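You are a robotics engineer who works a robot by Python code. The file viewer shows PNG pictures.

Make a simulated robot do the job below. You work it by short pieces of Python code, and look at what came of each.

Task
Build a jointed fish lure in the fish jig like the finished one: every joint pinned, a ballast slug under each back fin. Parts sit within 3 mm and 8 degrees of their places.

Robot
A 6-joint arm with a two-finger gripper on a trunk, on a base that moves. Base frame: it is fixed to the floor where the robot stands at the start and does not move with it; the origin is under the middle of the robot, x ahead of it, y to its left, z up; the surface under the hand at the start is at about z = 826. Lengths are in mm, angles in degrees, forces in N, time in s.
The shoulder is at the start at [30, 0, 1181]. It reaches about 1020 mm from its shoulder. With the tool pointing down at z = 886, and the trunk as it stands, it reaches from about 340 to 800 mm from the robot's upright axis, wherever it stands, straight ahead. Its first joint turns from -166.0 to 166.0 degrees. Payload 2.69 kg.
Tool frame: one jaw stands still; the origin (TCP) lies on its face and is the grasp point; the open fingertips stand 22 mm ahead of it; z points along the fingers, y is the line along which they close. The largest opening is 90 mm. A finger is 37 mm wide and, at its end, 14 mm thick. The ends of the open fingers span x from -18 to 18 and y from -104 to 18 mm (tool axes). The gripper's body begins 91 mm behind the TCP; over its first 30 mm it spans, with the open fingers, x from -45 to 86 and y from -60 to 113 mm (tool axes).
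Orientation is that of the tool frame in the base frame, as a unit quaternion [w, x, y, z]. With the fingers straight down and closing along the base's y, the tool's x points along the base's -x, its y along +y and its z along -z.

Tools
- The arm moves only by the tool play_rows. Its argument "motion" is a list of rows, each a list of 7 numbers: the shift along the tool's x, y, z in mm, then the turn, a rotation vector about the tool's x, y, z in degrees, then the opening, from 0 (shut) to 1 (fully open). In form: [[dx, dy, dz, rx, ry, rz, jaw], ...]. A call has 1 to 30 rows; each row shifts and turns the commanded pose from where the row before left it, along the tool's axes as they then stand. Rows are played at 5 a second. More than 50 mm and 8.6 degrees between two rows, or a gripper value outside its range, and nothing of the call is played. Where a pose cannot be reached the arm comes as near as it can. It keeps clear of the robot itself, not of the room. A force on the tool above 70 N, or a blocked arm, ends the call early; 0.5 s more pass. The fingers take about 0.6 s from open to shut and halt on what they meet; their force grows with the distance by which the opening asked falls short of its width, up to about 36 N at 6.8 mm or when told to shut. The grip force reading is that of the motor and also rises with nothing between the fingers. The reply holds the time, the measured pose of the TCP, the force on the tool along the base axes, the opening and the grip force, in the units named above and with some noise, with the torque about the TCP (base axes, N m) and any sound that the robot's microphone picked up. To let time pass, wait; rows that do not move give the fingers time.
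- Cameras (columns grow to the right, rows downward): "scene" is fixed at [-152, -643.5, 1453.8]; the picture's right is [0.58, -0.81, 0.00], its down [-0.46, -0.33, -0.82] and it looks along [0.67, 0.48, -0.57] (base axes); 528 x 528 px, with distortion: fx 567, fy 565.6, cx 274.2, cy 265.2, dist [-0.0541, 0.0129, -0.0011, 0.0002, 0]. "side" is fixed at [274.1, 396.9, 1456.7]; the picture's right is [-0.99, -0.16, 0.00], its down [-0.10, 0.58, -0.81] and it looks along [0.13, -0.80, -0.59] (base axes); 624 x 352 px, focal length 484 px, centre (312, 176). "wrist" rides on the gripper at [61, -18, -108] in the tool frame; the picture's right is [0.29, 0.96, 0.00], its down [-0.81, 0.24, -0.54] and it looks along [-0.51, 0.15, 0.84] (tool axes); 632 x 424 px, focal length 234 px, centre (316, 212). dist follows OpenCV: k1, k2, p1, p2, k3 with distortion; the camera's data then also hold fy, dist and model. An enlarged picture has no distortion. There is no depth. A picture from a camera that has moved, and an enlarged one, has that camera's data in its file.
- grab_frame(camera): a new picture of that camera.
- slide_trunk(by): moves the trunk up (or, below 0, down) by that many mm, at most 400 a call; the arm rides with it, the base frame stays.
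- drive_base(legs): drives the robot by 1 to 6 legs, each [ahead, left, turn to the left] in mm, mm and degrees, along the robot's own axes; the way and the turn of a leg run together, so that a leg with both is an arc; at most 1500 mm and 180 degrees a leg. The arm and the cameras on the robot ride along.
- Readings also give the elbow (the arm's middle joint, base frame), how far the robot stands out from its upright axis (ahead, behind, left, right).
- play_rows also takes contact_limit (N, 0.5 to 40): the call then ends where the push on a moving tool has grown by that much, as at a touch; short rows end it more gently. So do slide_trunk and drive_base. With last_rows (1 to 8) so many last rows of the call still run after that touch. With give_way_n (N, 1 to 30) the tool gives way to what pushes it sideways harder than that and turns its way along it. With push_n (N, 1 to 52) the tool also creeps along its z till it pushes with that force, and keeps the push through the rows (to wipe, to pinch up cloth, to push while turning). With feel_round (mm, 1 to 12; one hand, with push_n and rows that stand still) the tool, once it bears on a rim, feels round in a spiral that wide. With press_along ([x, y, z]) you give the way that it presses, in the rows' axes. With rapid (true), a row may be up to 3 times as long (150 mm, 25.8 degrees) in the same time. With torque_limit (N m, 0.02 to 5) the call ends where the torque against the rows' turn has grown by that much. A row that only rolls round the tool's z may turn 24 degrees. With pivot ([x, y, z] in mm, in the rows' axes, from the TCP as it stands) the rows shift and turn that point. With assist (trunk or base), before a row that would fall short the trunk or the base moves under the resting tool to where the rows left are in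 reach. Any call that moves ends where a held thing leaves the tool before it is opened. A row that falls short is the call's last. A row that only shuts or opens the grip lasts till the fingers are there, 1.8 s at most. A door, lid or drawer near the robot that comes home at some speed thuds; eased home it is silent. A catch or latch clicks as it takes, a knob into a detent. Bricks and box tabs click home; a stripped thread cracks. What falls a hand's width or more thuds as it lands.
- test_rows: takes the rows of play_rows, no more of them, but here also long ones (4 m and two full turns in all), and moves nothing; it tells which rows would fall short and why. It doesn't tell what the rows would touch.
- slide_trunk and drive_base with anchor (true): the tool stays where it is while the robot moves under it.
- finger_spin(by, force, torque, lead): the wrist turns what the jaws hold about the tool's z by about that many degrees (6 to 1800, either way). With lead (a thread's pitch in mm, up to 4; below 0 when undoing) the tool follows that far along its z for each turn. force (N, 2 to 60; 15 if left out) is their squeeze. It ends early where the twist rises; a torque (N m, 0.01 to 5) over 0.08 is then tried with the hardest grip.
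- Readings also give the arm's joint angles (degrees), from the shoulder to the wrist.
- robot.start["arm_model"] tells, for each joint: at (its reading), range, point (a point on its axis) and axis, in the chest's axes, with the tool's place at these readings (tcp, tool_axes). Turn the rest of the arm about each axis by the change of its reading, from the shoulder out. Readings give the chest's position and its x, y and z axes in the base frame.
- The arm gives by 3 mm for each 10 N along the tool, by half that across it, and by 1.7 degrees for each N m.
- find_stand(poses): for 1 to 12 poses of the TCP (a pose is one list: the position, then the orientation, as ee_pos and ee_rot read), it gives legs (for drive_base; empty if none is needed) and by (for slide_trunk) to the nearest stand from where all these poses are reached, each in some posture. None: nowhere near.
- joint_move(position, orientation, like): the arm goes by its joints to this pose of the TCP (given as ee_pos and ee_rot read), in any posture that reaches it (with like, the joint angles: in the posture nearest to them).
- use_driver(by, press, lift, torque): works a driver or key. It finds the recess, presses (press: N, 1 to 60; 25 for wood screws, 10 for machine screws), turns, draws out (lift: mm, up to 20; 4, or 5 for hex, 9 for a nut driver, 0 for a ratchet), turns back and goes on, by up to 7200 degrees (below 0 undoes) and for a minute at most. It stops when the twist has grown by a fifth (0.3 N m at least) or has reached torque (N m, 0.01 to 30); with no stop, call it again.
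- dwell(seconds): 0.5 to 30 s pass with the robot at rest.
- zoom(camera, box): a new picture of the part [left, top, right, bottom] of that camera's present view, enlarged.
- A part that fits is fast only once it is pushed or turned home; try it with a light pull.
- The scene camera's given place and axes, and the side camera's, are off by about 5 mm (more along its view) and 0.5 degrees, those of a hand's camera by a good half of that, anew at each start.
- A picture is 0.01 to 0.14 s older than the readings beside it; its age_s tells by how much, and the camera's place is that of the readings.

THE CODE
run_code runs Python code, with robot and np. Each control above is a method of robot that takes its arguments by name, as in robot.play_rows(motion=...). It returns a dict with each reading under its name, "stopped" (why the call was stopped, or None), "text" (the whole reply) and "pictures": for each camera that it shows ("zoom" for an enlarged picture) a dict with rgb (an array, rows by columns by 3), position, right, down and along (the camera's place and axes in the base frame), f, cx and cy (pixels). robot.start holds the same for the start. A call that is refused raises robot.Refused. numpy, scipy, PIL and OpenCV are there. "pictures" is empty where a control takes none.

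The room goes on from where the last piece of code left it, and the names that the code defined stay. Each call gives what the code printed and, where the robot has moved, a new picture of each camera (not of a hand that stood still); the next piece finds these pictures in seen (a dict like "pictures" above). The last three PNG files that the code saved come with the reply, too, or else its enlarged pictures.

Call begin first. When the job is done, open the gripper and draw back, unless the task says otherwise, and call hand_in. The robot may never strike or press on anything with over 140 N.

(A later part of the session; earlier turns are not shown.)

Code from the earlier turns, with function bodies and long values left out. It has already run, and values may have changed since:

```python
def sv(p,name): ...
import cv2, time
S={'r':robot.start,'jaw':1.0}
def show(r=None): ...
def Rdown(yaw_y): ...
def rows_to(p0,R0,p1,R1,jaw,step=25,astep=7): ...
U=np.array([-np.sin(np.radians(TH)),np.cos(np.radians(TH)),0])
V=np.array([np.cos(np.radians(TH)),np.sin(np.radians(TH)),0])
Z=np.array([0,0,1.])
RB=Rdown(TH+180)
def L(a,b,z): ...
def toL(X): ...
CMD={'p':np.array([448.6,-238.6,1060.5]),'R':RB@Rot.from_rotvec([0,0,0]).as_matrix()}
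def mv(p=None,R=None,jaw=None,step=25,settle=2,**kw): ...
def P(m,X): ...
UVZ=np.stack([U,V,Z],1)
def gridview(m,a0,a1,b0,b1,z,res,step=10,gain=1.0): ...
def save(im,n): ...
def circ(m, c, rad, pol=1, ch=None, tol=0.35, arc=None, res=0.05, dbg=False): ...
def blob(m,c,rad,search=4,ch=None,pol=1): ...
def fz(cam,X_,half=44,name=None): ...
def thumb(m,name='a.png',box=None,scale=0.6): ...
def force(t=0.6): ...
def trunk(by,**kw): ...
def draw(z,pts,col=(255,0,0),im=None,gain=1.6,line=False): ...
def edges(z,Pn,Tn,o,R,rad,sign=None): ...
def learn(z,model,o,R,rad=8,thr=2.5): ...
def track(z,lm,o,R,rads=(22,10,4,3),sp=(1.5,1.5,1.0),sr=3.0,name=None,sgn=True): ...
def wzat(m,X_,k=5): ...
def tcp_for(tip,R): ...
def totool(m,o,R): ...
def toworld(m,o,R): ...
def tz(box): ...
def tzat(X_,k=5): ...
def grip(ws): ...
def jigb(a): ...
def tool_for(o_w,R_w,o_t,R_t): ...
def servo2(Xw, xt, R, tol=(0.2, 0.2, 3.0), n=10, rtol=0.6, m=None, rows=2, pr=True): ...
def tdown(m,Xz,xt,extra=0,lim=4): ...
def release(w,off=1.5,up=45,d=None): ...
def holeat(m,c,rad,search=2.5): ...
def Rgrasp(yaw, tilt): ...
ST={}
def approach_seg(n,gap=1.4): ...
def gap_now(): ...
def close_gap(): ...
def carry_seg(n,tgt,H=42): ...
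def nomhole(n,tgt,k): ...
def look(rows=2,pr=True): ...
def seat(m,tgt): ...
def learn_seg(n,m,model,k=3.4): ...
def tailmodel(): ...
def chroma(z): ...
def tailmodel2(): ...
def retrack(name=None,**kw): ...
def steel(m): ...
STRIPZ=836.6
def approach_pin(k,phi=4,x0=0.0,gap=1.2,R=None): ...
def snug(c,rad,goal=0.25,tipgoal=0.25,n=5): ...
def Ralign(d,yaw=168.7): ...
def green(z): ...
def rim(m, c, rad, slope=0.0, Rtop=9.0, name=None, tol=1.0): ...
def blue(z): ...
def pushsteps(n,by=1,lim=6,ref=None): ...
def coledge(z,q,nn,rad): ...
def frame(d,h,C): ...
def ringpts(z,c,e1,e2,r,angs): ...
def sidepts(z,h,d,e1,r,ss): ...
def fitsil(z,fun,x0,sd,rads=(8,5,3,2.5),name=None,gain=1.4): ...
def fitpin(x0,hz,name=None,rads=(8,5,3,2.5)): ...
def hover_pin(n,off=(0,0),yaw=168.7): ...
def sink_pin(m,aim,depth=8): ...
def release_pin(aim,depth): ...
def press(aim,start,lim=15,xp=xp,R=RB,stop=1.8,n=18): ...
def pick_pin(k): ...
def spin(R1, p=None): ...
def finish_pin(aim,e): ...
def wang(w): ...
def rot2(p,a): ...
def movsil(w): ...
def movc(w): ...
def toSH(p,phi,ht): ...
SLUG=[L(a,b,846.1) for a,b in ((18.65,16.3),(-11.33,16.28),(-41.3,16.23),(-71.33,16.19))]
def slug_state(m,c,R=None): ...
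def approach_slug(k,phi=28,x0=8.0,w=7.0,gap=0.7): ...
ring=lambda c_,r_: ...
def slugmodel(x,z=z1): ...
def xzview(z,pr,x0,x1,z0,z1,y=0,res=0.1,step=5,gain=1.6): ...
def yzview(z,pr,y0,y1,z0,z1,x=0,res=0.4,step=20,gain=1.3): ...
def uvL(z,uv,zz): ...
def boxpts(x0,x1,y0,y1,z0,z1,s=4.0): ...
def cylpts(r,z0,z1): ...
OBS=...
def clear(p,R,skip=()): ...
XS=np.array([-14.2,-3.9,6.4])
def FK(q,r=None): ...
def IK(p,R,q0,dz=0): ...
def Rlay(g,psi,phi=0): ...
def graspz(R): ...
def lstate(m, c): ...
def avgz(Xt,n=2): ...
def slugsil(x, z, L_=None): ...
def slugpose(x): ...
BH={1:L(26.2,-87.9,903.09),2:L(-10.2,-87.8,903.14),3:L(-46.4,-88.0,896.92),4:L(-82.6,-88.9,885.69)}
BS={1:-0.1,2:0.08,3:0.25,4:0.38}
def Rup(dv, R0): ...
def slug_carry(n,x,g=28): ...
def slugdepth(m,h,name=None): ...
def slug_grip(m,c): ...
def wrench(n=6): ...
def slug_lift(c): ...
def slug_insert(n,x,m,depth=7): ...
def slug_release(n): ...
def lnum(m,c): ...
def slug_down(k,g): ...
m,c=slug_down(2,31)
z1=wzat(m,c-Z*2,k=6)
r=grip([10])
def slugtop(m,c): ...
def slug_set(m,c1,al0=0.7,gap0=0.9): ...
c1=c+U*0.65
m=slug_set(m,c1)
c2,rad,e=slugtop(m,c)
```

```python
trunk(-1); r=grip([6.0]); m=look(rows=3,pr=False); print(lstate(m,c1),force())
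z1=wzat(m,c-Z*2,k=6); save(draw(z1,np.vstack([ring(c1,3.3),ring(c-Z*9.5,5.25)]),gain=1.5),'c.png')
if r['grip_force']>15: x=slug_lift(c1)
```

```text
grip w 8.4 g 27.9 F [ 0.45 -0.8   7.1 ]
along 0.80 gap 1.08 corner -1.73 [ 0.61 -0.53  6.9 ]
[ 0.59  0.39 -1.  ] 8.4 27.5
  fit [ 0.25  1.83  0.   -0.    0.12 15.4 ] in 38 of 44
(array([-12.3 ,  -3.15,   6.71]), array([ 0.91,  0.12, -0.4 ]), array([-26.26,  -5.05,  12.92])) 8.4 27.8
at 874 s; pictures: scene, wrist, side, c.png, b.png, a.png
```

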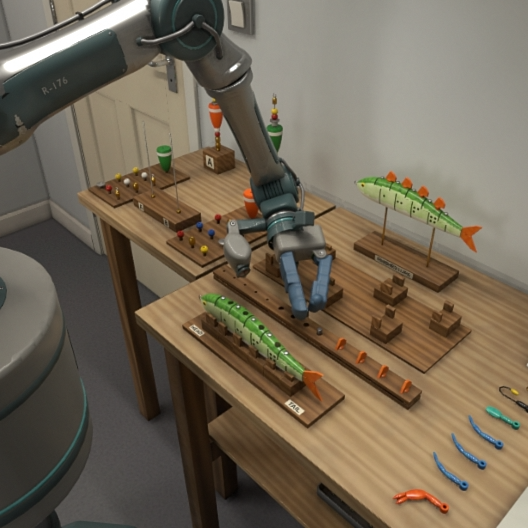

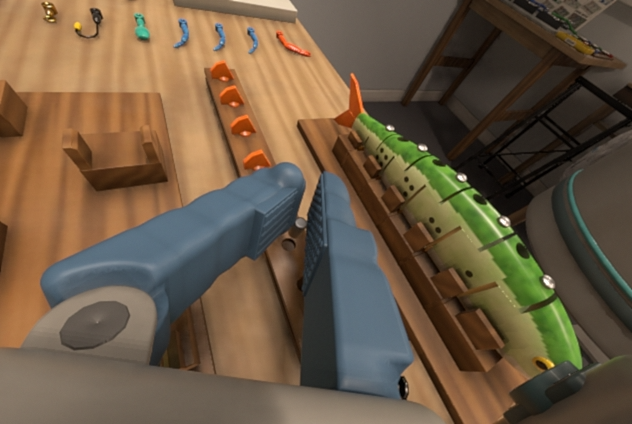

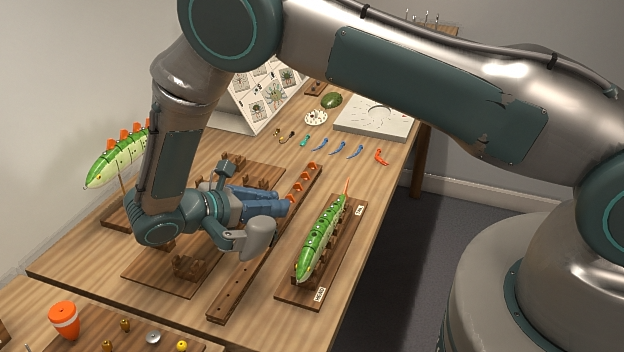

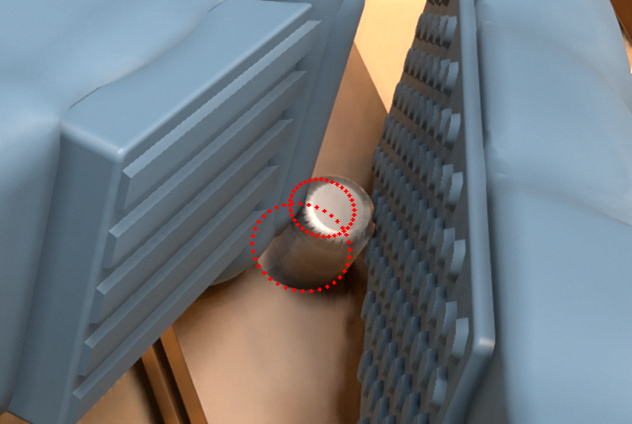

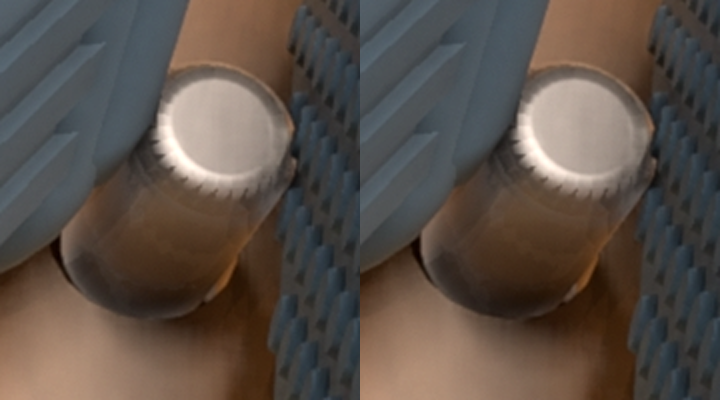

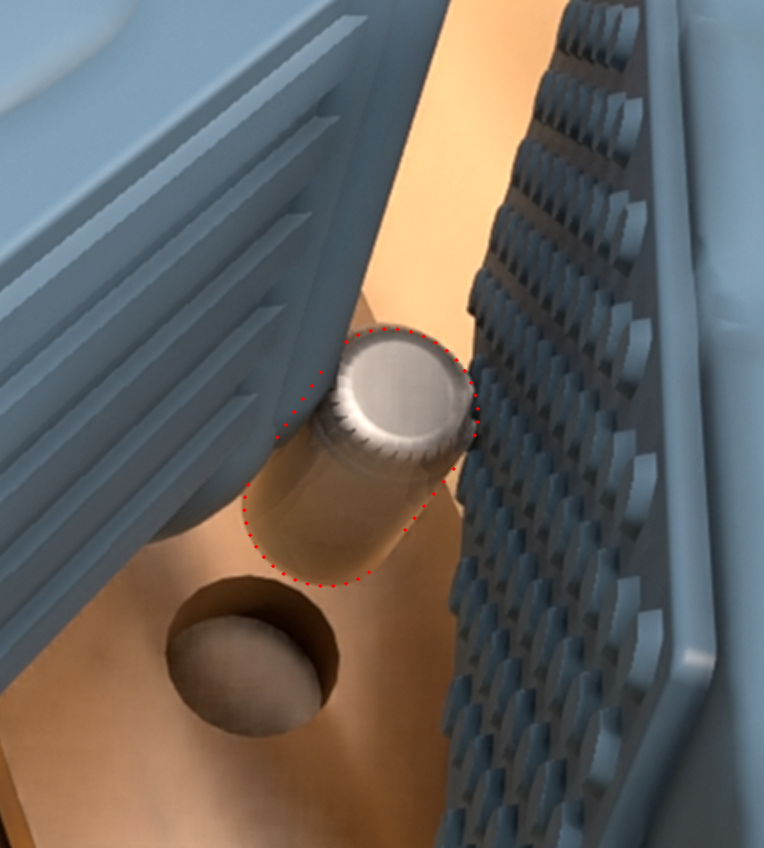

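```python
def slug_insert(n,x,m,depth=7):
    hB,rad,e=rim(m,BH[n],4.85,BS[n],name='b.png'); print('hole',toL(hB),rad,e); assert np.linalg.norm(hB-BH[n])<1.5
    zt2=avgz(XS,2); x2=fitsil(zt2,lambda x:slugsil(x,zt2),x,[1,1,0.2,0.2,0.2,0.05]); assert np.linalg.norm(slugpose(x2)[2]-slugpose(x)[2])<0.7
    xb=slugpose((x+x2)/2)[2]; R=ST['Rp']; ST.update(xb=xb,hB=hB)
    mv(hB+Z*6-R@xb,R,step=5); m=servo2(hB+Z*6,xb,R,tol=(0.5,0.45,1.5),rows=3,n=10,pr=False); print(m['e'])
    r=tdown(m,hB[2]+3,xb,lim=2)
    for i in range(10):
        F=force(); m=look(rows=3,pr=False); e=(m['p']+m['R']@xb-hB)@UVZ; print(F,e,S['r']['grip_force'])
        if np.abs(F).max()>2.2 or e[2]<-depth+0.9 or S['r']['stopped']: break
        if np.abs(e[:2]).max()>0.7:
            mv(CMD['p']-(U*e[0]+V*e[1])*0.7)
            if np.abs(e[:2]).max()>1.2: continue
        trunk(-2,contact_limit=2)
    sv(avgz(XS,1),'a.png'); fz('scene',hB+Z*8,half=25,name='c.png'); return m,e,F
m=slug_carry(3,x); m,e,F=slug_insert(3,x,m)
```

```text
true [-44.97 -88.88 961.6 ] rot [ 0.12 -0.12 -0.2 ] | t-cmd [-0.22 -0.18 -3.05] t-read [ 1.34  0.63 -0.2 ] n 117 676 e 0.055 sd [0.15 0.2  0.26]
true [-44.75 -89.08 940.7 ] rot [-0.    0.07 -0.08] | t-cmd [-0.01 -0.37  0.13] t-read [ 1.08  0.63 -0.1 ] n 127 638 e 0.067 sd [0.13 0.16 0.27]
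bottom [ 0.03 -0.43 14.13] axis [-0.  0.  1.] 27.4 [(23.5, 'fingers', 'fish'), (30.9, 'box', 'fish')]
hole [-46.   -88.88 896.92] 4.835014275646205 0.05622790400516939
  fit [ 0.39  1.77  0.03  0.01  0.12 15.39] in 41 of 44
[-0.34 -0.36 -0.25]
[ 0.53  0.1  -1.  ] [-0.04  0.39  3.52] 27.5
[-0.06 -0.8   0.4 ] [ 0.5  -0.06  1.7 ] 27.4
[ 0.86 -0.28 -0.5 ] [ 0.65  0.65 -0.18] 27.7
[-0.31  0.47 -0.7 ] [ 0.29  0.74 -1.92] 27.6
[-0.06 -0.8  -0.5 ] [ 0.56  0.13 -3.24] 27.5
[-0.45  0.8   0.2 ] [ 0.57 -0.43 -5.5 ] 27.0
[ 0.45 -0.29  0.  ] [ 0.76  0.1  -7.93] 27.7
at 891 s; pictures: scene, wrist, side, b.png, a.png, c.png
```

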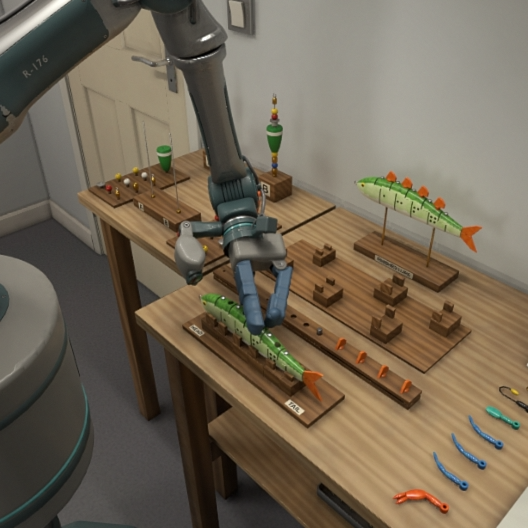

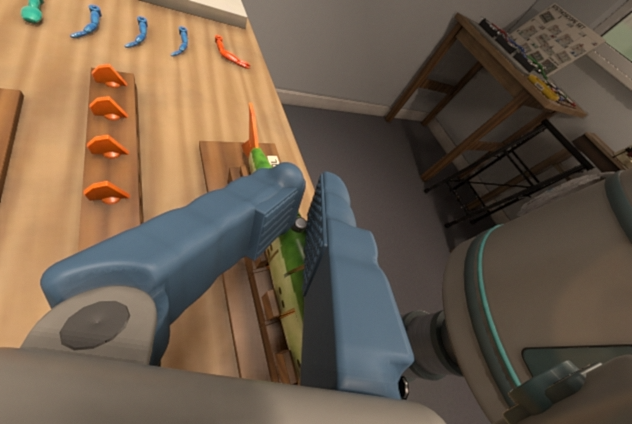

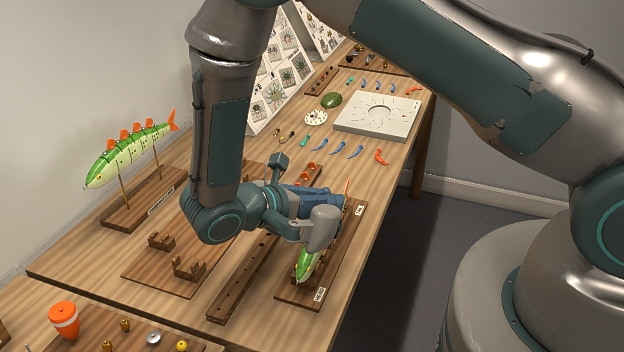

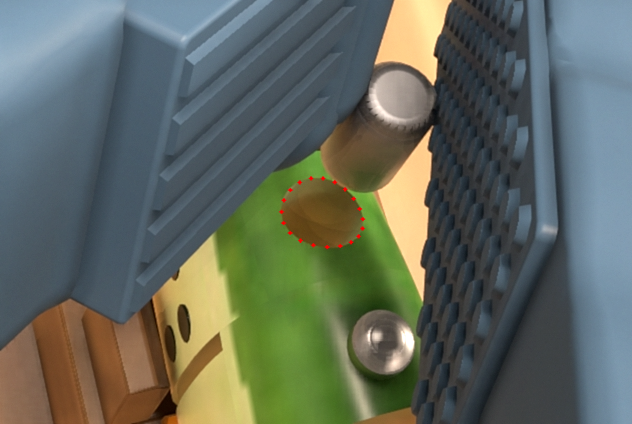

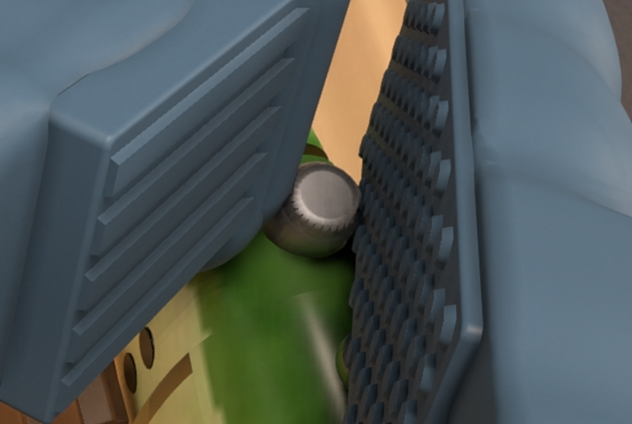

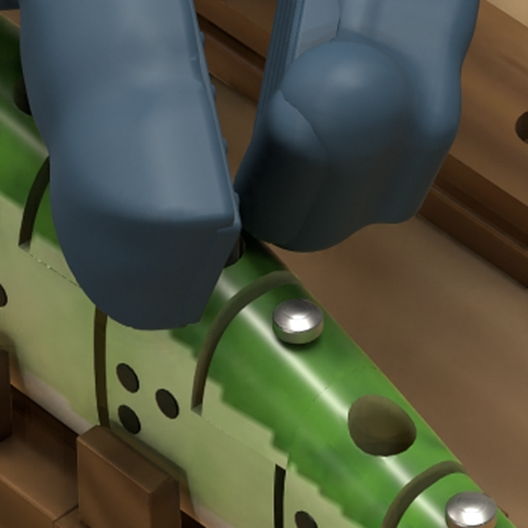

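```python
def slug_down(k,g):
    R=Rlay(g,66); c=SLUG[k].copy(); d=R[:,2]*[1,1,0]; d/=np.linalg.norm(d); Xw=c-d*0.7; Xw[2]=STRIPZ+graspz(R); xt=XS+[0,-1.4,0]
    h=(CMD['p']+CMD['R']@XS)[2]; assert h>935; X1=Xw.copy(); X1[2]=h
    mv(X1-R@xt,R,jaw=13/90); look(rows=3,pr=False); print(clear(Xw-Z*2-R@xt,R,skip=[('fingers','strip')])[:3])
    mv(Xw+Z*10-R@xt,R,contact_limit=5); m=servo2(Xw+Z*10,xt,R,tol=(0.6,0.5,2),rows=3,pr=False); print(lstate(m,c))
    r=tdown(m,Xw[2]+2,xt,lim=3); grip([9.9]); m=look(rows=3,pr=False); print(force(),lstate(m,c))
    m=slug_set(m,c,gap0=1.0); c2,rad,e=slugtop(m,c); print((c2-c)@UVZ,rad,e,lstate(m,c2)); return m,c
slug_release(3); m,c=slug_down(3,28)
```

```text
grip w 12.0 g 0.1 F [-0.47 -0.82  0.3 ]
hole [-46.04 -89.12 896.92]
[(5.8, 'unit', 'fish'), (7.3, 'unit', 'jig'), (9.8, 'housing', 'midposts')]
along 0.61 gap 1.58 corner 10.25
  grip w 9.8 g 0.0 F [ 0.14 -0.33 -0.1 ]
[-0.3  -0.96 -1.1 ] along 0.27 gap 1.86 corner 2.28
[-0.16 -0.78  0.8 ] along 0.77 gap 1.03 corner 2.31
[ 0.92 -0.49  0.2 ] along 0.90 gap 0.67 corner 0.84
[ 1.55 -0.92 -0.2 ] along 0.06 gap 0.61 corner -1.59
[0.08 0.39 0.1 ] along 0.55 gap 1.23 corner -1.09
[0.28 0.35 2.8 ] along 1.05 gap 1.84 corner -1.63
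[-1.   -0.92  2.4 ] along 1.06 gap 1.83 corner -1.62
[0.41 0.53 0.8 ] along -1.63 gap -0.13 corner -0.75
[-0.08  0.12 -0.3 ] along 2.13 gap 1.45 corner -0.11
[-0.39  0.59 -0.4 ] along 1.53 gap 1.00 corner -0.15
[ 0.23 -0.21  0.  ] 3.1944289303781623 0.08941231257484905 along 1.43 gap 0.71 corner -0.15
at 918 s; pictures: scene, wrist, side, b.png, a.png
```

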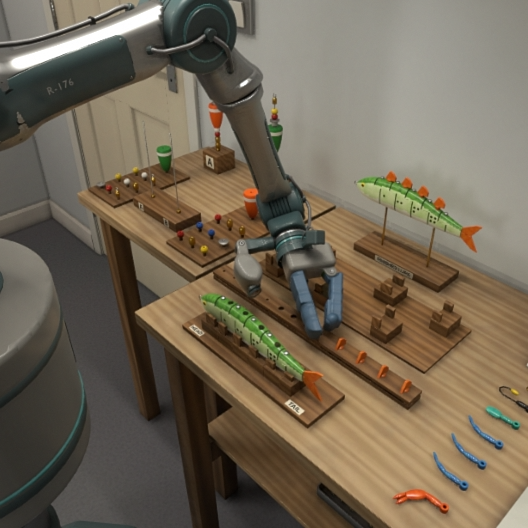

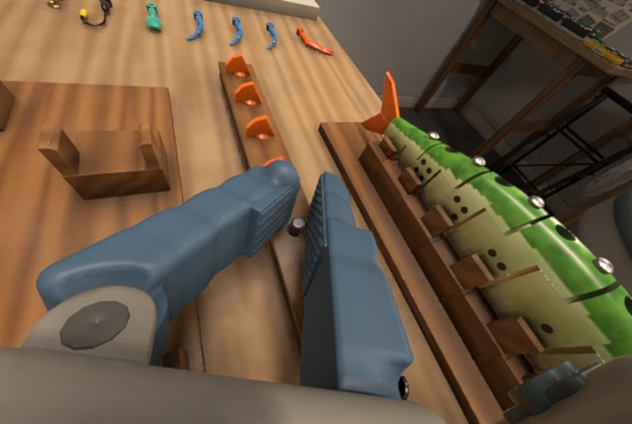

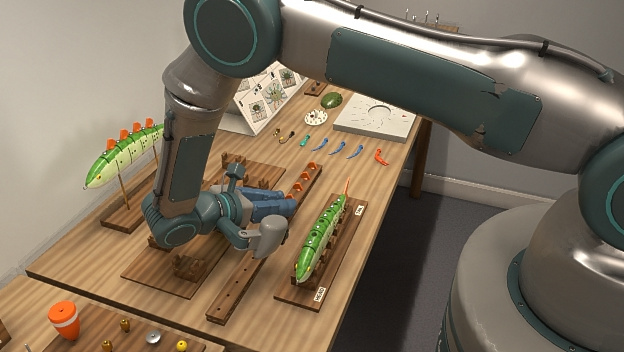

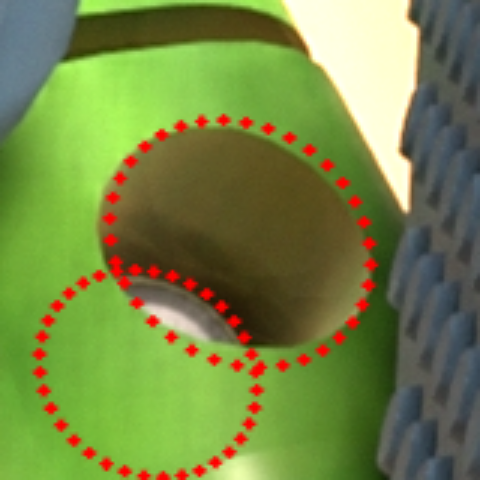

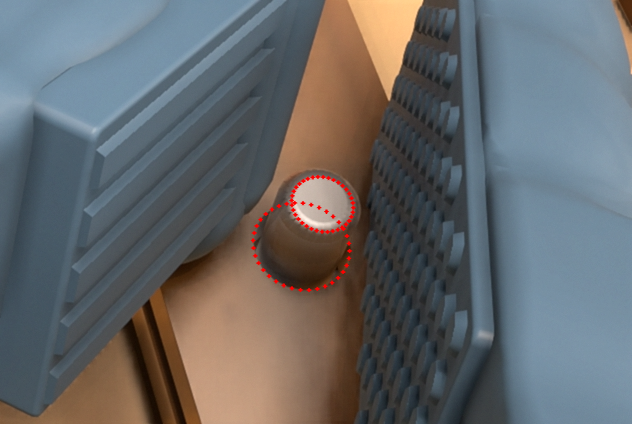

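```python
for i in range(8):
    al,gap,hc,d=lnum(m,c)
    if hc>8.3 and (abs(al-0.7)>0.45 or abs(gap-1.0)>0.45): mv(CMD['p']+d*(al-0.7)*0.5-CMD['R'][:,1]*(gap-1.0)*0.5)
    else: trunk(-1)
    F=force(); m=look(rows=3,pr=False); print(F,lstate(m,c))
    if F[2]>2.5: break
c2,rad,e=slugtop(m,c); print((c2-c)@UVZ,rad,e,lstate(m,c2))
```

```text
[-0.79 -0.35 -0.1 ] along 0.74 gap 0.93 corner -0.65
[-0.45 -0.22 -0.2 ] along 1.01 gap 0.64 corner -1.04
[ 1.06 -0.32  1.9 ] along 1.43 gap 1.28 corner -1.55
[1.02 0.51 4.9 ] along 1.35 gap 1.23 corner -1.57
[ 0.   -0.14  0.  ] 3.0454160696111843 0.08241401633637616 along 1.41 gap 1.11 corner -1.57
at 922 s; pictures: scene, wrist, side, a.png
```

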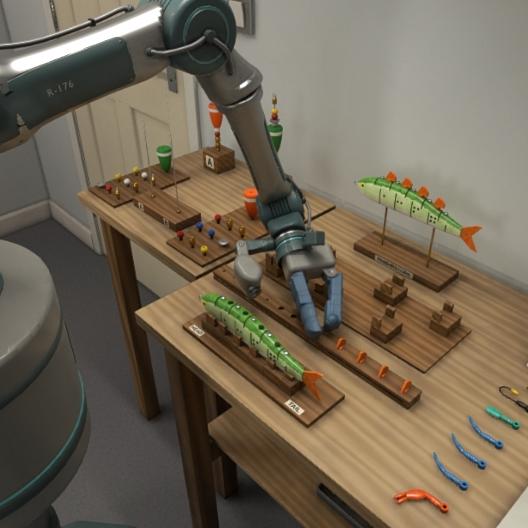

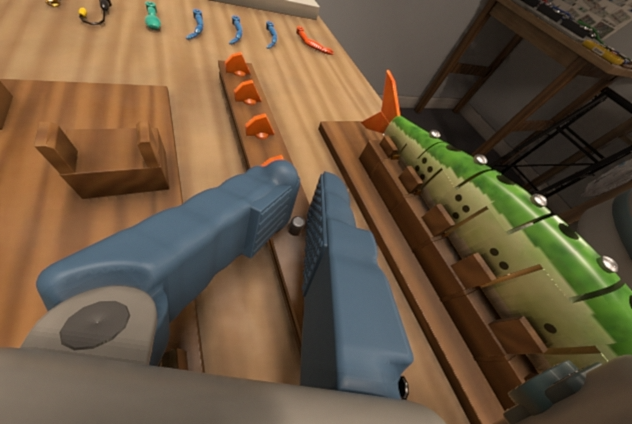

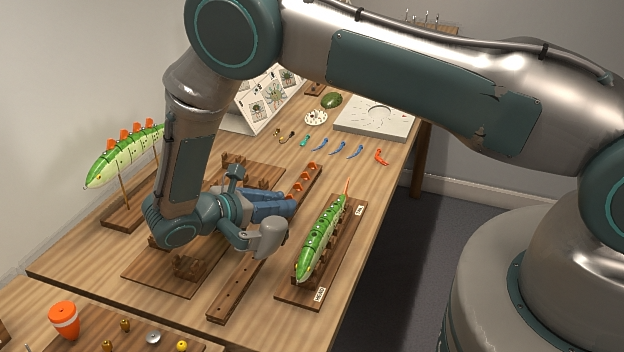

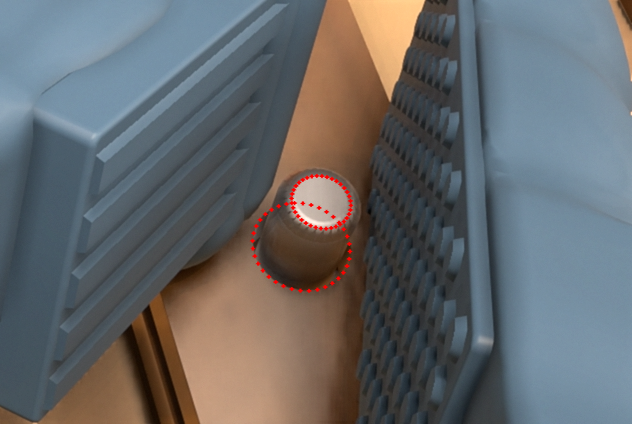

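```python
r=grip([6.0]); m=look(rows=3,pr=False); print(lstate(m,c),force())
z1=wzat(m,c-Z*2,k=6); save(draw(z1,np.vstack([ring(c,3.3),ring(c-Z*9.5,5.25)]),gain=1.5),'c.png')
```

```text
grip w 7.0 g 26.3 F [ 1.41 -0.08  4.4 ]
along 1.36 gap 1.36 corner -1.63 [1.69 0.78 4.4 ]
at 925 s; pictures: scene, wrist, side, c.png
```

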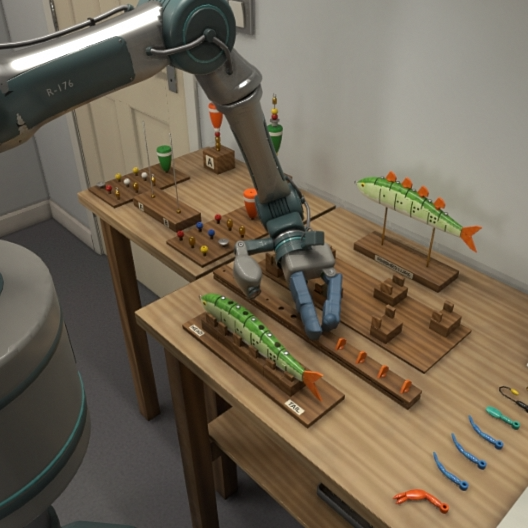

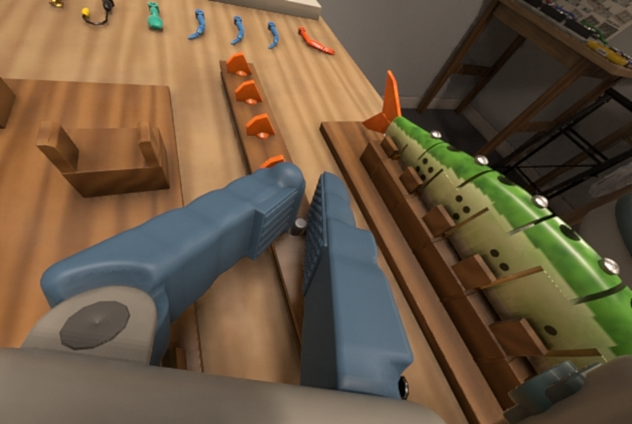

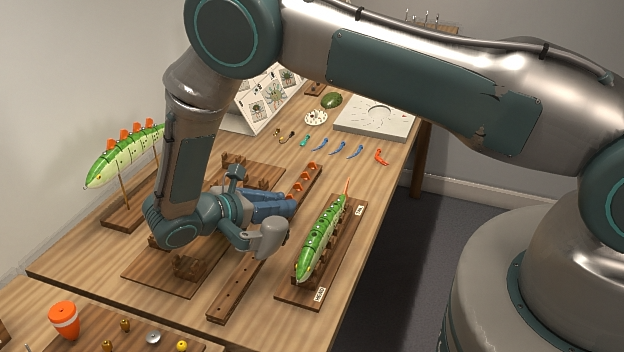

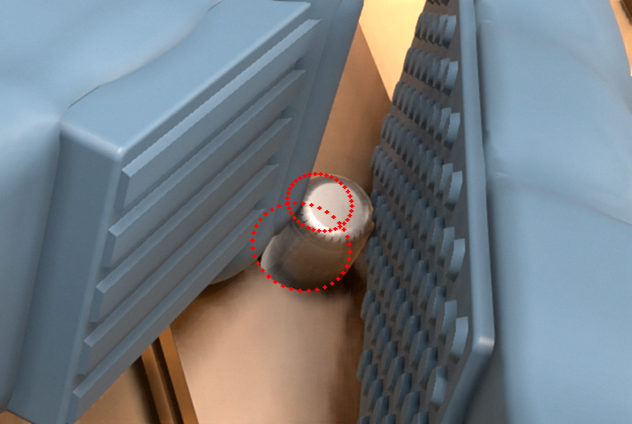

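```python
x=slug_lift(c)
```

```text
[ 0.22 -0.45  0.1 ] 7.0 26.4
  fit [-0.29  2.05  0.    0.    0.09 15.39] in 33 of 44
(array([-12.42,  -3.21,   6.78]), array([ 0.91,  0.09, -0.4 ]), array([-26.45,  -4.55,  12.96])) 7.0 26.4
at 930 s; pictures: scene, wrist, side, b.png, a.png
```

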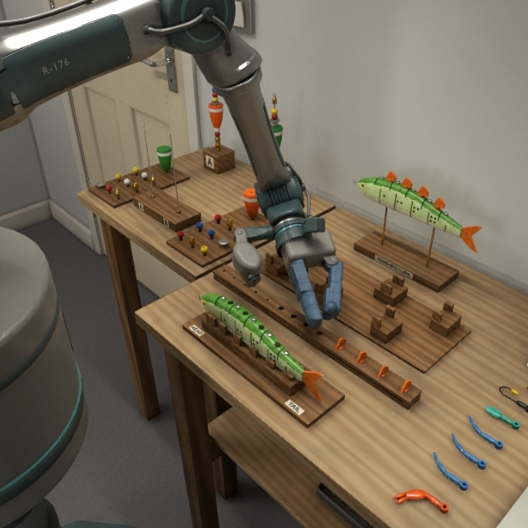

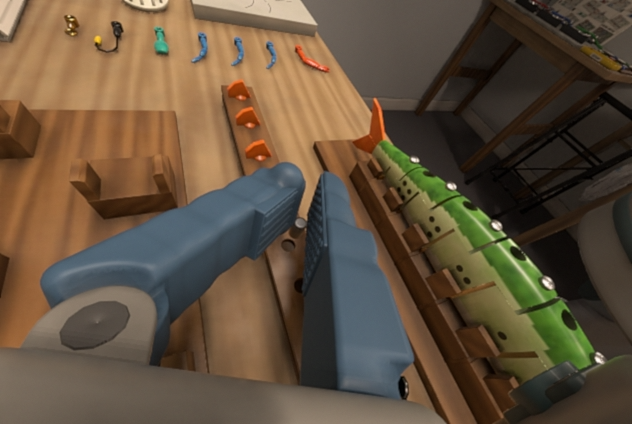

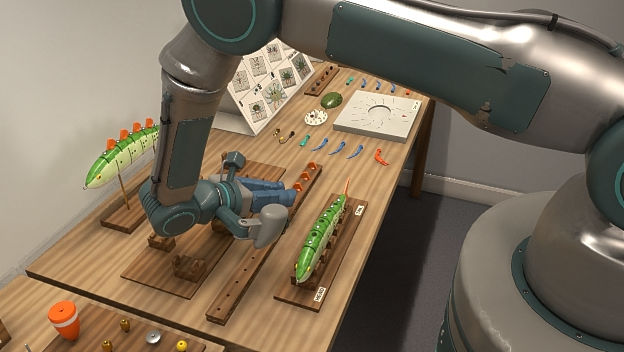

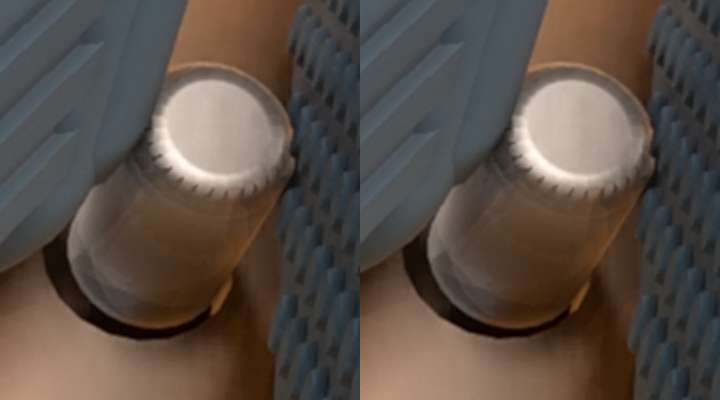

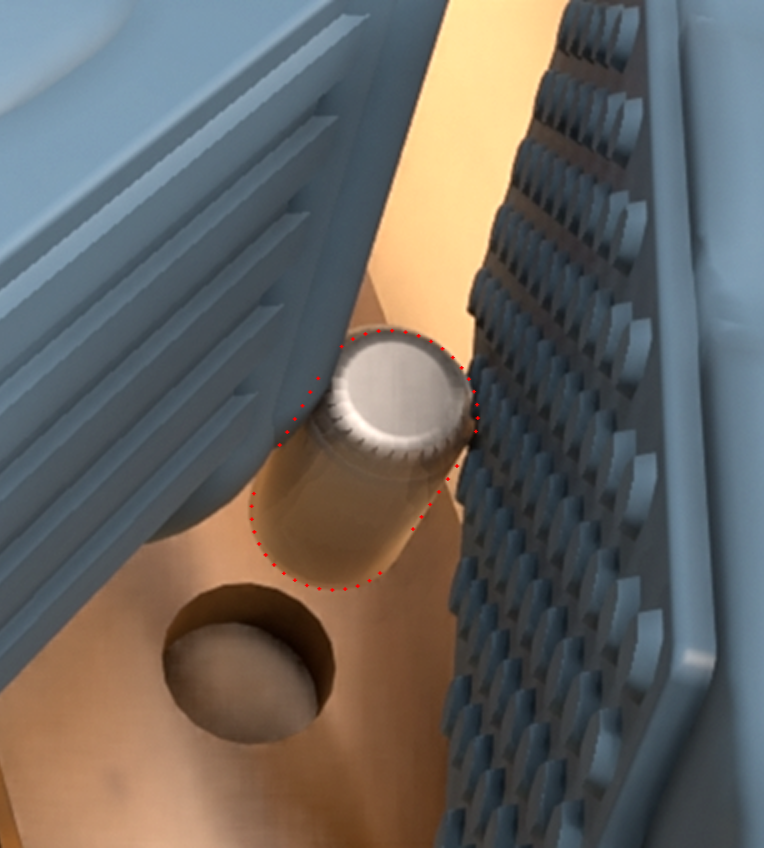

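```python
m=slug_carry(4,x,g=30); m,e,F=slug_insert(4,x,m,depth=6.3)
```

```text
true [-81.69 -88.98 963.94] rot [-0.03 -0.23  0.14] | t-cmd [-1.11  1.02 -0.78] t-read [ 2.14 -0.1  -0.46] n 70 500 e 0.063 sd [0.18 0.2  0.37]
true [-81.18 -90.31 928.94] rot [-0.14 -0.06  0.13] | t-cmd [-0.6  -0.31 -0.46] t-read [ 1.06  0.32 -1.56] n 99 465 e 0.061 sd [0.15 0.15 0.38]
bottom [-0.56 -0.23 13.54] axis [-0. -0.  1.] 26.1 [(12.2, 'fingers', 'fish'), (20.4, 'unit', 'fish')]
hole [-82.11 -89.86 885.69] 4.861934945835165 0.07352790170827816
  fit [-0.16  2.01 -0.02  0.01  0.09 15.39] in 38 of 44
[0.19 0.03 0.36]
[-0.37 -0.33  0.2 ] [-0.43 -0.27  2.51] 26.6
[-0.25  0.26  0.4 ] [-0.21 -0.    0.64] 25.9
[-0.35 -0.23 -0.3 ] [-0.42 -0.17 -1.23] 26.2
[-0.18  0.65  0.4 ] [-0.09  0.23 -2.83] 26.6
[-0.65 -0.69  0.1 ] [-2.32 -0.21 -4.95] 26.7
[ 0.3   0.96 -0.5 ] [ 0.57 -0.38 -5.3 ] 26.1
[-0.31 -0.04 -0.8 ] [-1.74 -0.05 -7.45] 26.5
at 949 s; pictures: scene, wrist, side, b.png, a.png, c.png
```

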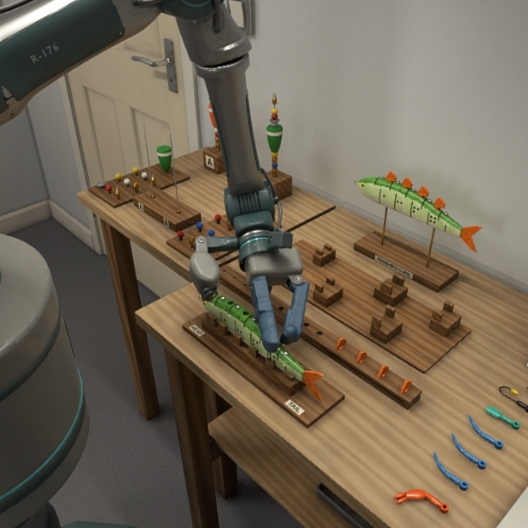

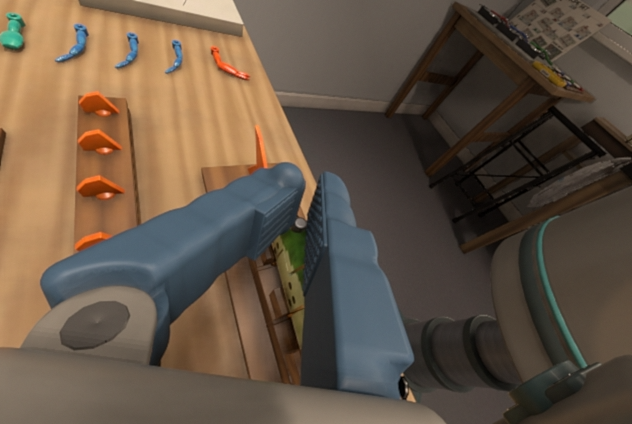

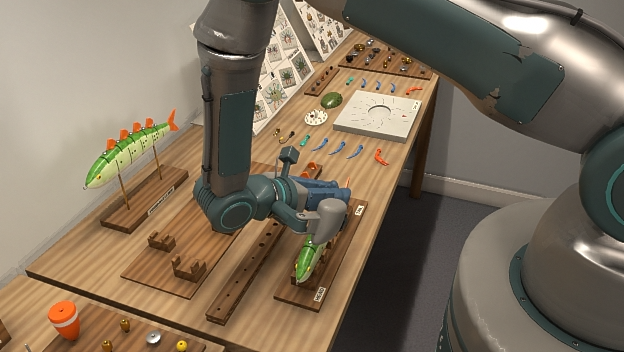

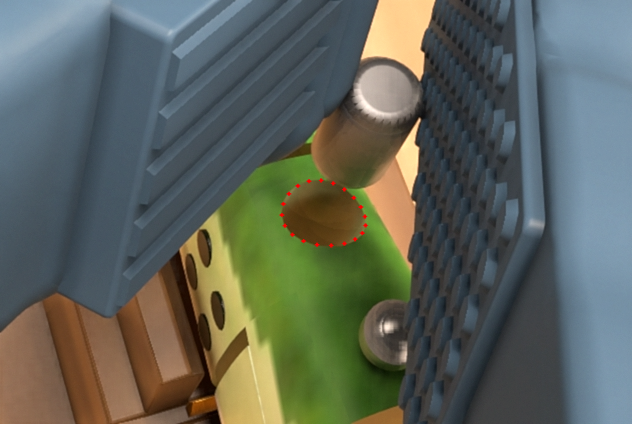

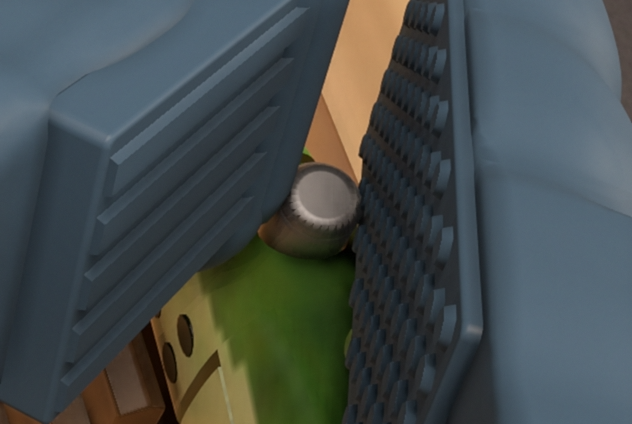

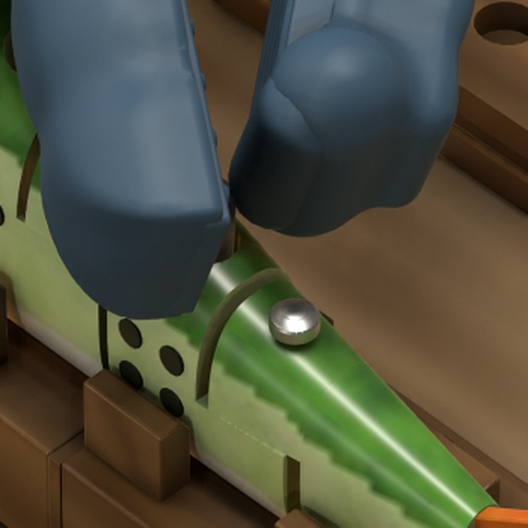

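```python
slug_release(4)
mv(CMD['p']+Z*50,settle=0)
r=mv(L(-20,-88,1000),RB,jaw=30/90); show(); print(r['joint angles'])
m=look(); print(toL(m['C']))
save(gridview(m,-190,110,-125,-50,898,0.25,step=20,gain=1.3),'a.png')
```

```text
grip w 12.0 g 0.0 F [ 0.18 -0.65  0.1 ]
hole [-83.17 -88.6  885.69]
t 957.3 p [ 359.5 -239.5 1001.6] z [-0.0015, -0.0013, -1.0] yaw_y 168.72 F [0.2, -0.3, -0.2] T [-0.03, 0.02, -0.02] w 30.3 g 0.1 stop None
[36.0, 34.2, 0.0, 129.4, -0.7, 16.4, -114.0]
true [ -17.49  -88.49 1001.81] rot [-0.2   0.17 -0.08] | t-cmd [ 2.51 -0.49  1.81] t-read [-0.09  0.32  0.21] n 487 900 e 0.048 sd [0.04 0.1  0.04]
[ -84.49  -69.97 1111.53]
at 957 s; pictures: scene, wrist, side, b.png, a.png
```

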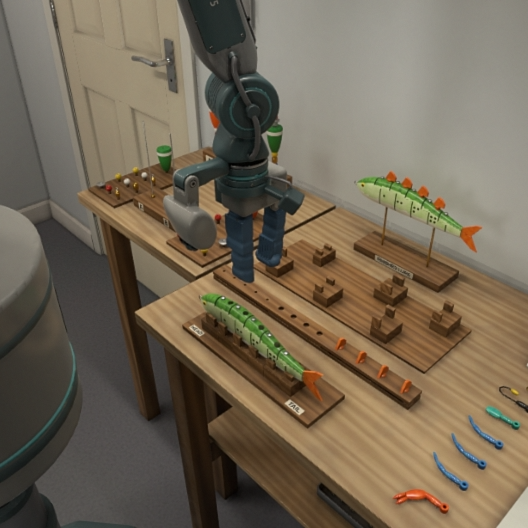

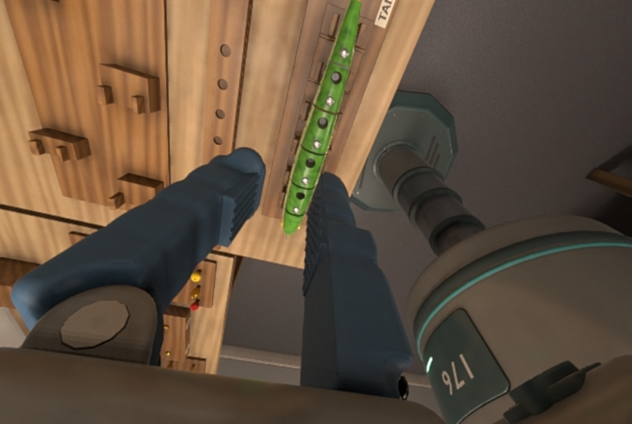

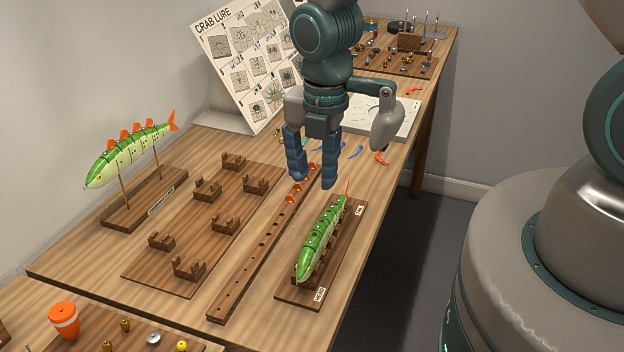

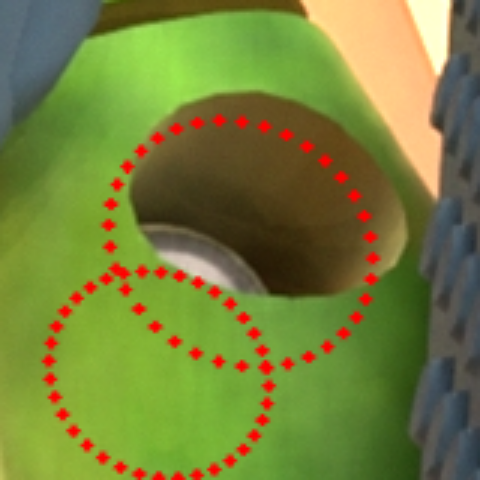

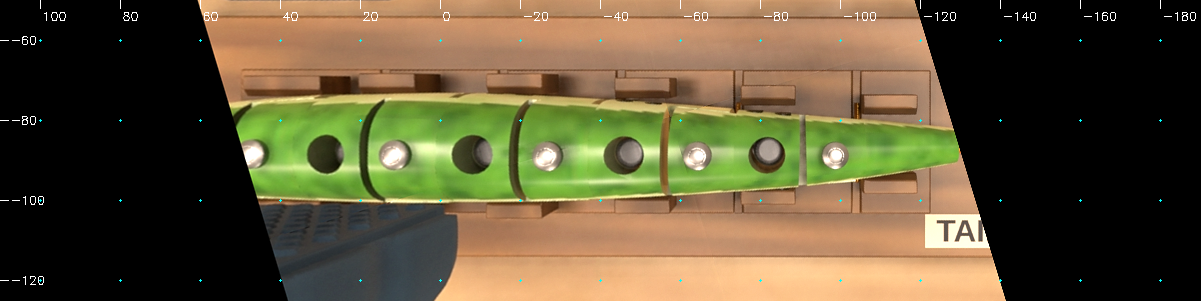

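```python
print(S['r']['trunk travel left (down, up)'],S['r']['chest position'])
FIN=[L(a,16.2,836.6) for a in (-116.3,-156.3,-196.3,-236.3)]
OBS.pop('fish'); OBS.pop('fins')
for i,(a0,a1,zt_,hw) in enumerate([(50,110,903,15),(-35,50,908,16),(-60,-35,901,14),(-70,-60,897,13),(-92,-70,891,12),(-106,-92,884,10),(-140,-106,880,8),(-173,-140,888,4)]): OBS['fish%d'%i]=(a0,a1,-88.3-hw,-88.3+hw,850,zt_)
XF=np.array([-14.2,-1.8,4.7])
def finpose(k,psi,v=1.5,h=13.0):
    R=Rlay(-90,psi); return FIN[k]+V*v+Z*h-R@XF,R
def finplace(n,psi,v=1.5,h=13.0,up=0):
    R=Rlay(0,psi); return BH[n]-U*v+Z*(h+up)-R@XF,R
for psi in (47,50,53):
    for k in range(4):
        OBS['fin4']=(-95,-71,-92,-86,885,908 if k else 886); OBS['nb']=(-240,toL(FIN[k])[0]-37.5,4,29,836,855.5) if k<3 else (0,1,0,1,0,1)
        print(psi,k,clear(*finpose(k,psi),skip=[('fingers','strip')])[:3])
OBS.pop('nb'); OBS.pop('fin4')
q0=S['r']['joint angles']
for dz in (0,-100,-200,-300):
    print('dz',dz)
    for k in (0,3):
        q=list(q0); q[6]=150
        for psi in (0,10,20,30,40,50): q,e=IK(*finpose(k,psi),q,dz)
        print('  pick',k,q,round(e,1))
    for n in (1,4):
        q=list(q0)
        for psi in (0,10,20,30,40,50): q,e=IK(*finplace(n,psi),q,dz)
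        print('  place',n,q,round(e,1))
```

```text
[-347.0, 193.0] [3.7, -1.9, 1275.3]
47 0 [(7.4, 'box', 'fish4'), (8.6, 'box', 'fish5'), (9.5, 'housing', 'fish2')]
47 1 [(9.7, 'box', 'fish7'), (12.3, 'housing', 'fin4'), (12.8, 'box', 'fish6')]
47 2 [(11.5, 'box', 'fish7'), (17.4, 'fingers', 'nb'), (25.7, 'housing', 'fish7')]
47 3 [(25.8, 'housing', 'fish7'), (40.5, 'fingers', 'fish7'), (44.8, 'fingers', 'table')]
50 0 [(3.8, 'box', 'fish5'), (4.0, 'housing', 'fish2'), (6.7, 'box', 'fish7')]
50 1 [(4.6, 'box', 'fish7'), (6.1, 'housing', 'fin4'), (8.1, 'box', 'fish6')]
50 2 [(7.6, 'box', 'fish7'), (17.2, 'fingers', 'nb'), (20.4, 'housing', 'fish7')]
50 3 [(20.5, 'housing', 'fish7'), (36.7, 'fingers', 'fish7'), (42.5, 'housing', 'fish6')]
53 0 [(-0.7, 'housing', 'fish2'), (-0.6, 'box', 'fish5'), (2.7, 'housing', 'fish3')]
53 1 [(-0.2, 'box', 'fish7'), (1.0, 'housing', 'fin4'), (2.9, 'box', 'fish6')]
53 2 [(6.1, 'box', 'fish7'), (14.9, 'housing', 'fish7'), (17.1, 'fingers', 'nb')]
53 3 [(15.1, 'housing', 'fish7'), (33.1, 'fingers', 'fish7'), (39.9, 'housing', 'fish6')]
dz 0
  pick 0 [ 53.47  67.76   0.   116.36 140.08  53.11  -3.46] 0.0
  pick 3 [ 63.92  69.61   0.   101.4  120.65  44.95  10.09] 0.0
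  place 1 [  3.73  57.68   0.   127.13 -86.38  49.53   6.27] 0.0
  place 4 [  20.55   60.37    0.    125.63 -103.97   51.21    7.6 ] 0.0
dz -100
  pick 0 [ 53.47  52.93   0.   124.63 136.5   48.2    2.19] 0.0
  pick 3 [ 63.91  56.17   0.   109.25 115.46  42.31  17.26] 0.0
  place 1 [  3.73  41.71   0.   133.21 -78.19  50.87  -6.49] 0.0
  place 4 [ 20.54  44.54   0.   132.38 -96.55  49.58  -4.01] 0.0
dz -200
  pick 0 [ 53.47  37.78   0.   129.15 128.53  40.99  13.34] 0.0
  pick 3 [ 63.91  43.22   0.   113.39 105.87  39.18  29.89] 0.0
  place 1 [  3.73  25.81   0.   135.12 -68.    54.97 -23.3 ] 0.0
  place 4 [ 20.54  28.52   0.   135.04 -85.06  49.39 -21.61] 0.0
dz -300
  pick 0 [ 53.47  23.48   0.   129.55 112.76  33.81  33.09] 0.0
  pick 3 [ 63.91  31.44   0.   113.76  91.51  37.44  48.14] 0.0
  place 1 [  3.73  11.88   0.   132.6  -58.97  62.38 -40.53] 0.0
  place 4 [ 20.54  14.12   0.   133.28 -72.13  52.63 -42.02] 0.0
at 957 s; pictures: none, as the robot has not moved
```

```python
p0=CMD['p'].copy()
for i in range(2):
    mv(CMD['p']+Z*95,settle=0); r=trunk(-95,contact_limit=8)
show(); print(S['r']['joint angles'],S['r']['chest position'])
BT={}
for n in (1,2,3,4):
    a=toL(BH[n])[0]; mv(L(a+50,-100,960),RB,jaw=45/90); m=look(pr=False); h,rad,e=rim(m,BH[n],4.85,BS[n]); BT[n]=h
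    z1=wzat(m,h,k=6); q=P(z1,h).astype(int); BT['im%d'%n]=cv2.resize(np.clip(z1['rgb'][max(q[1]-75,0):q[1]+75,q[0]-75:q[0]+75]*1.8,0,255).astype(np.uint8),(300,300))
    print(n,toL(h),round(rad,2),round(e,3),'cam',toL(m['C']),m['nin'])
save(np.hstack([BT['im%d'%n] for n in (1,2,3,4)]),'a.png')
```

```text
t 972.8 p [ 358.1 -242.6  999.8] z [-0.0044, -0.001, -1.0] yaw_y 168.55 F [0.3, -0.1, 0.4] T [0.02, -0.03, -0.03] w 30.3 g 0.1 stop None
[36.3, 11.1, 0.0, 124.9, -0.3, 44.0, -114.7] [2.5, -1.8, 1089.8]
1 [ 25.88 -88.18 903.09] 4.76 0.026 cam [   8.54  -84.42 1067.7 ] 239
2 [ -9.89 -88.19 903.14] 4.76 0.02 cam [ -28.14  -80.8  1069.8 ] 307
3 [-45.82 -88.88 896.92] 4.79 0.009 cam [ -64.3  -82.8 1069.3] 363
4 [-81.38 -89.86 885.69] 4.78 0.017 cam [-100.28  -80.68 1068.59] 365
at 977 s; pictures: scene, wrist, side, a.png
```

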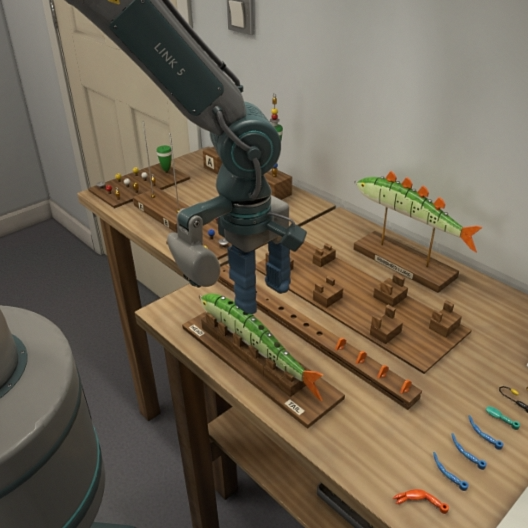

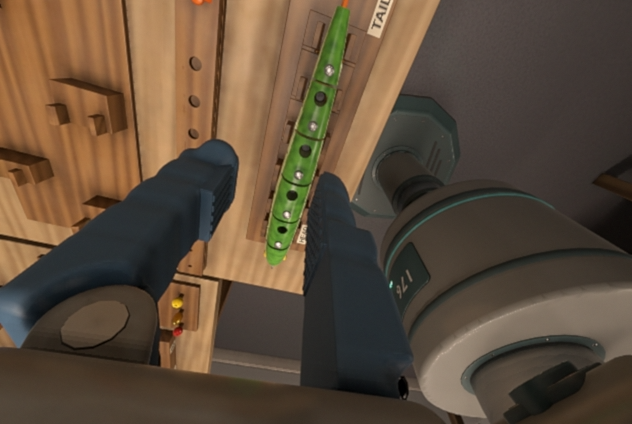

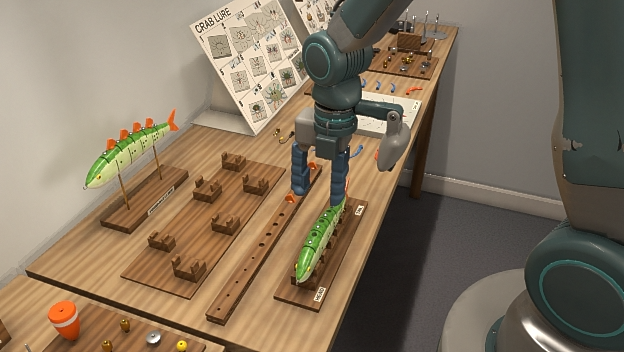

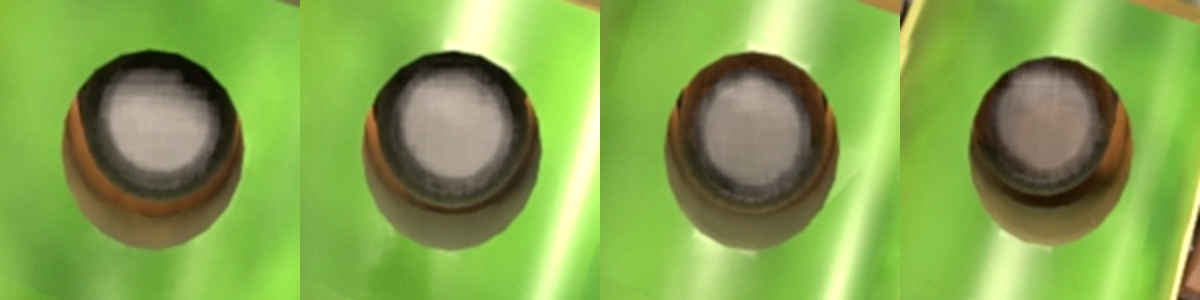

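```python
for n in (1,2,3,4): BH[n]=BT[n]
PSI=48
def to_pickside(k,jaw=None):
    # upright, round by yaw 78 and -11 to -101, then laid over above fin k
    p,R=finpose(k,PSI); pu=p.copy(); pu[2]=1010; c0=CMD['p'].copy(); c0[2]=max(c0[2],1000)
    mv(c0,settle=0); mv(c0,RB,jaw=jaw,settle=0)
    for f,y in ((0.33,78.6),(0.67,-11.4),(1,-101.4)): r=mv(c0+(pu-c0)*f,Rdown(y),settle=0); print(r['joint angles']); assert not r['stopped']
    print(robot.test_rows(motion=rows_to(CMD['p'],CMD['R'],p+Z*100,R,S['jaw'],step=50))['text'])
    r=mv(p+Z*100,R); print(r['joint angles']); return look(rows=3)
m=to_pickside(0,jaw=11/90); show(); thumb(m,'a.png',scale=0.4)
```

```text
[39.6, 16.1, 0.0, 116.9, -0.1, 47.0, -28.1]
[40.1, 21.5, 0.0, 107.7, -0.2, 50.7, 61.5]
[40.7, 26.8, 0.0, 98.1, -0.3, 54.8, 150.7]
every row is in reach
[53.0, 24.3, 0.0, 129.2, 112.2, 32.1, 33.5]
true [-118.62   22.33  965.43] rot [-0.1  -0.04 -0.11] | t-cmd [-0.52 -1.38  2.14] t-read [ 0.07 -0.68  0.13] n 454 900 e 0.094 sd [0.04 0.06 0.08]
t 990.3 p [ 449.1 -360.9  965.3] z [0.7284, -0.15, -0.6685] yaw_y -101.50 F [-0.5, -0.6, 0.1] T [0.01, 0.01, 0.05] w 10.7 g 0.0 stop None
at 990 s; pictures: scene, wrist, side, a.png
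```

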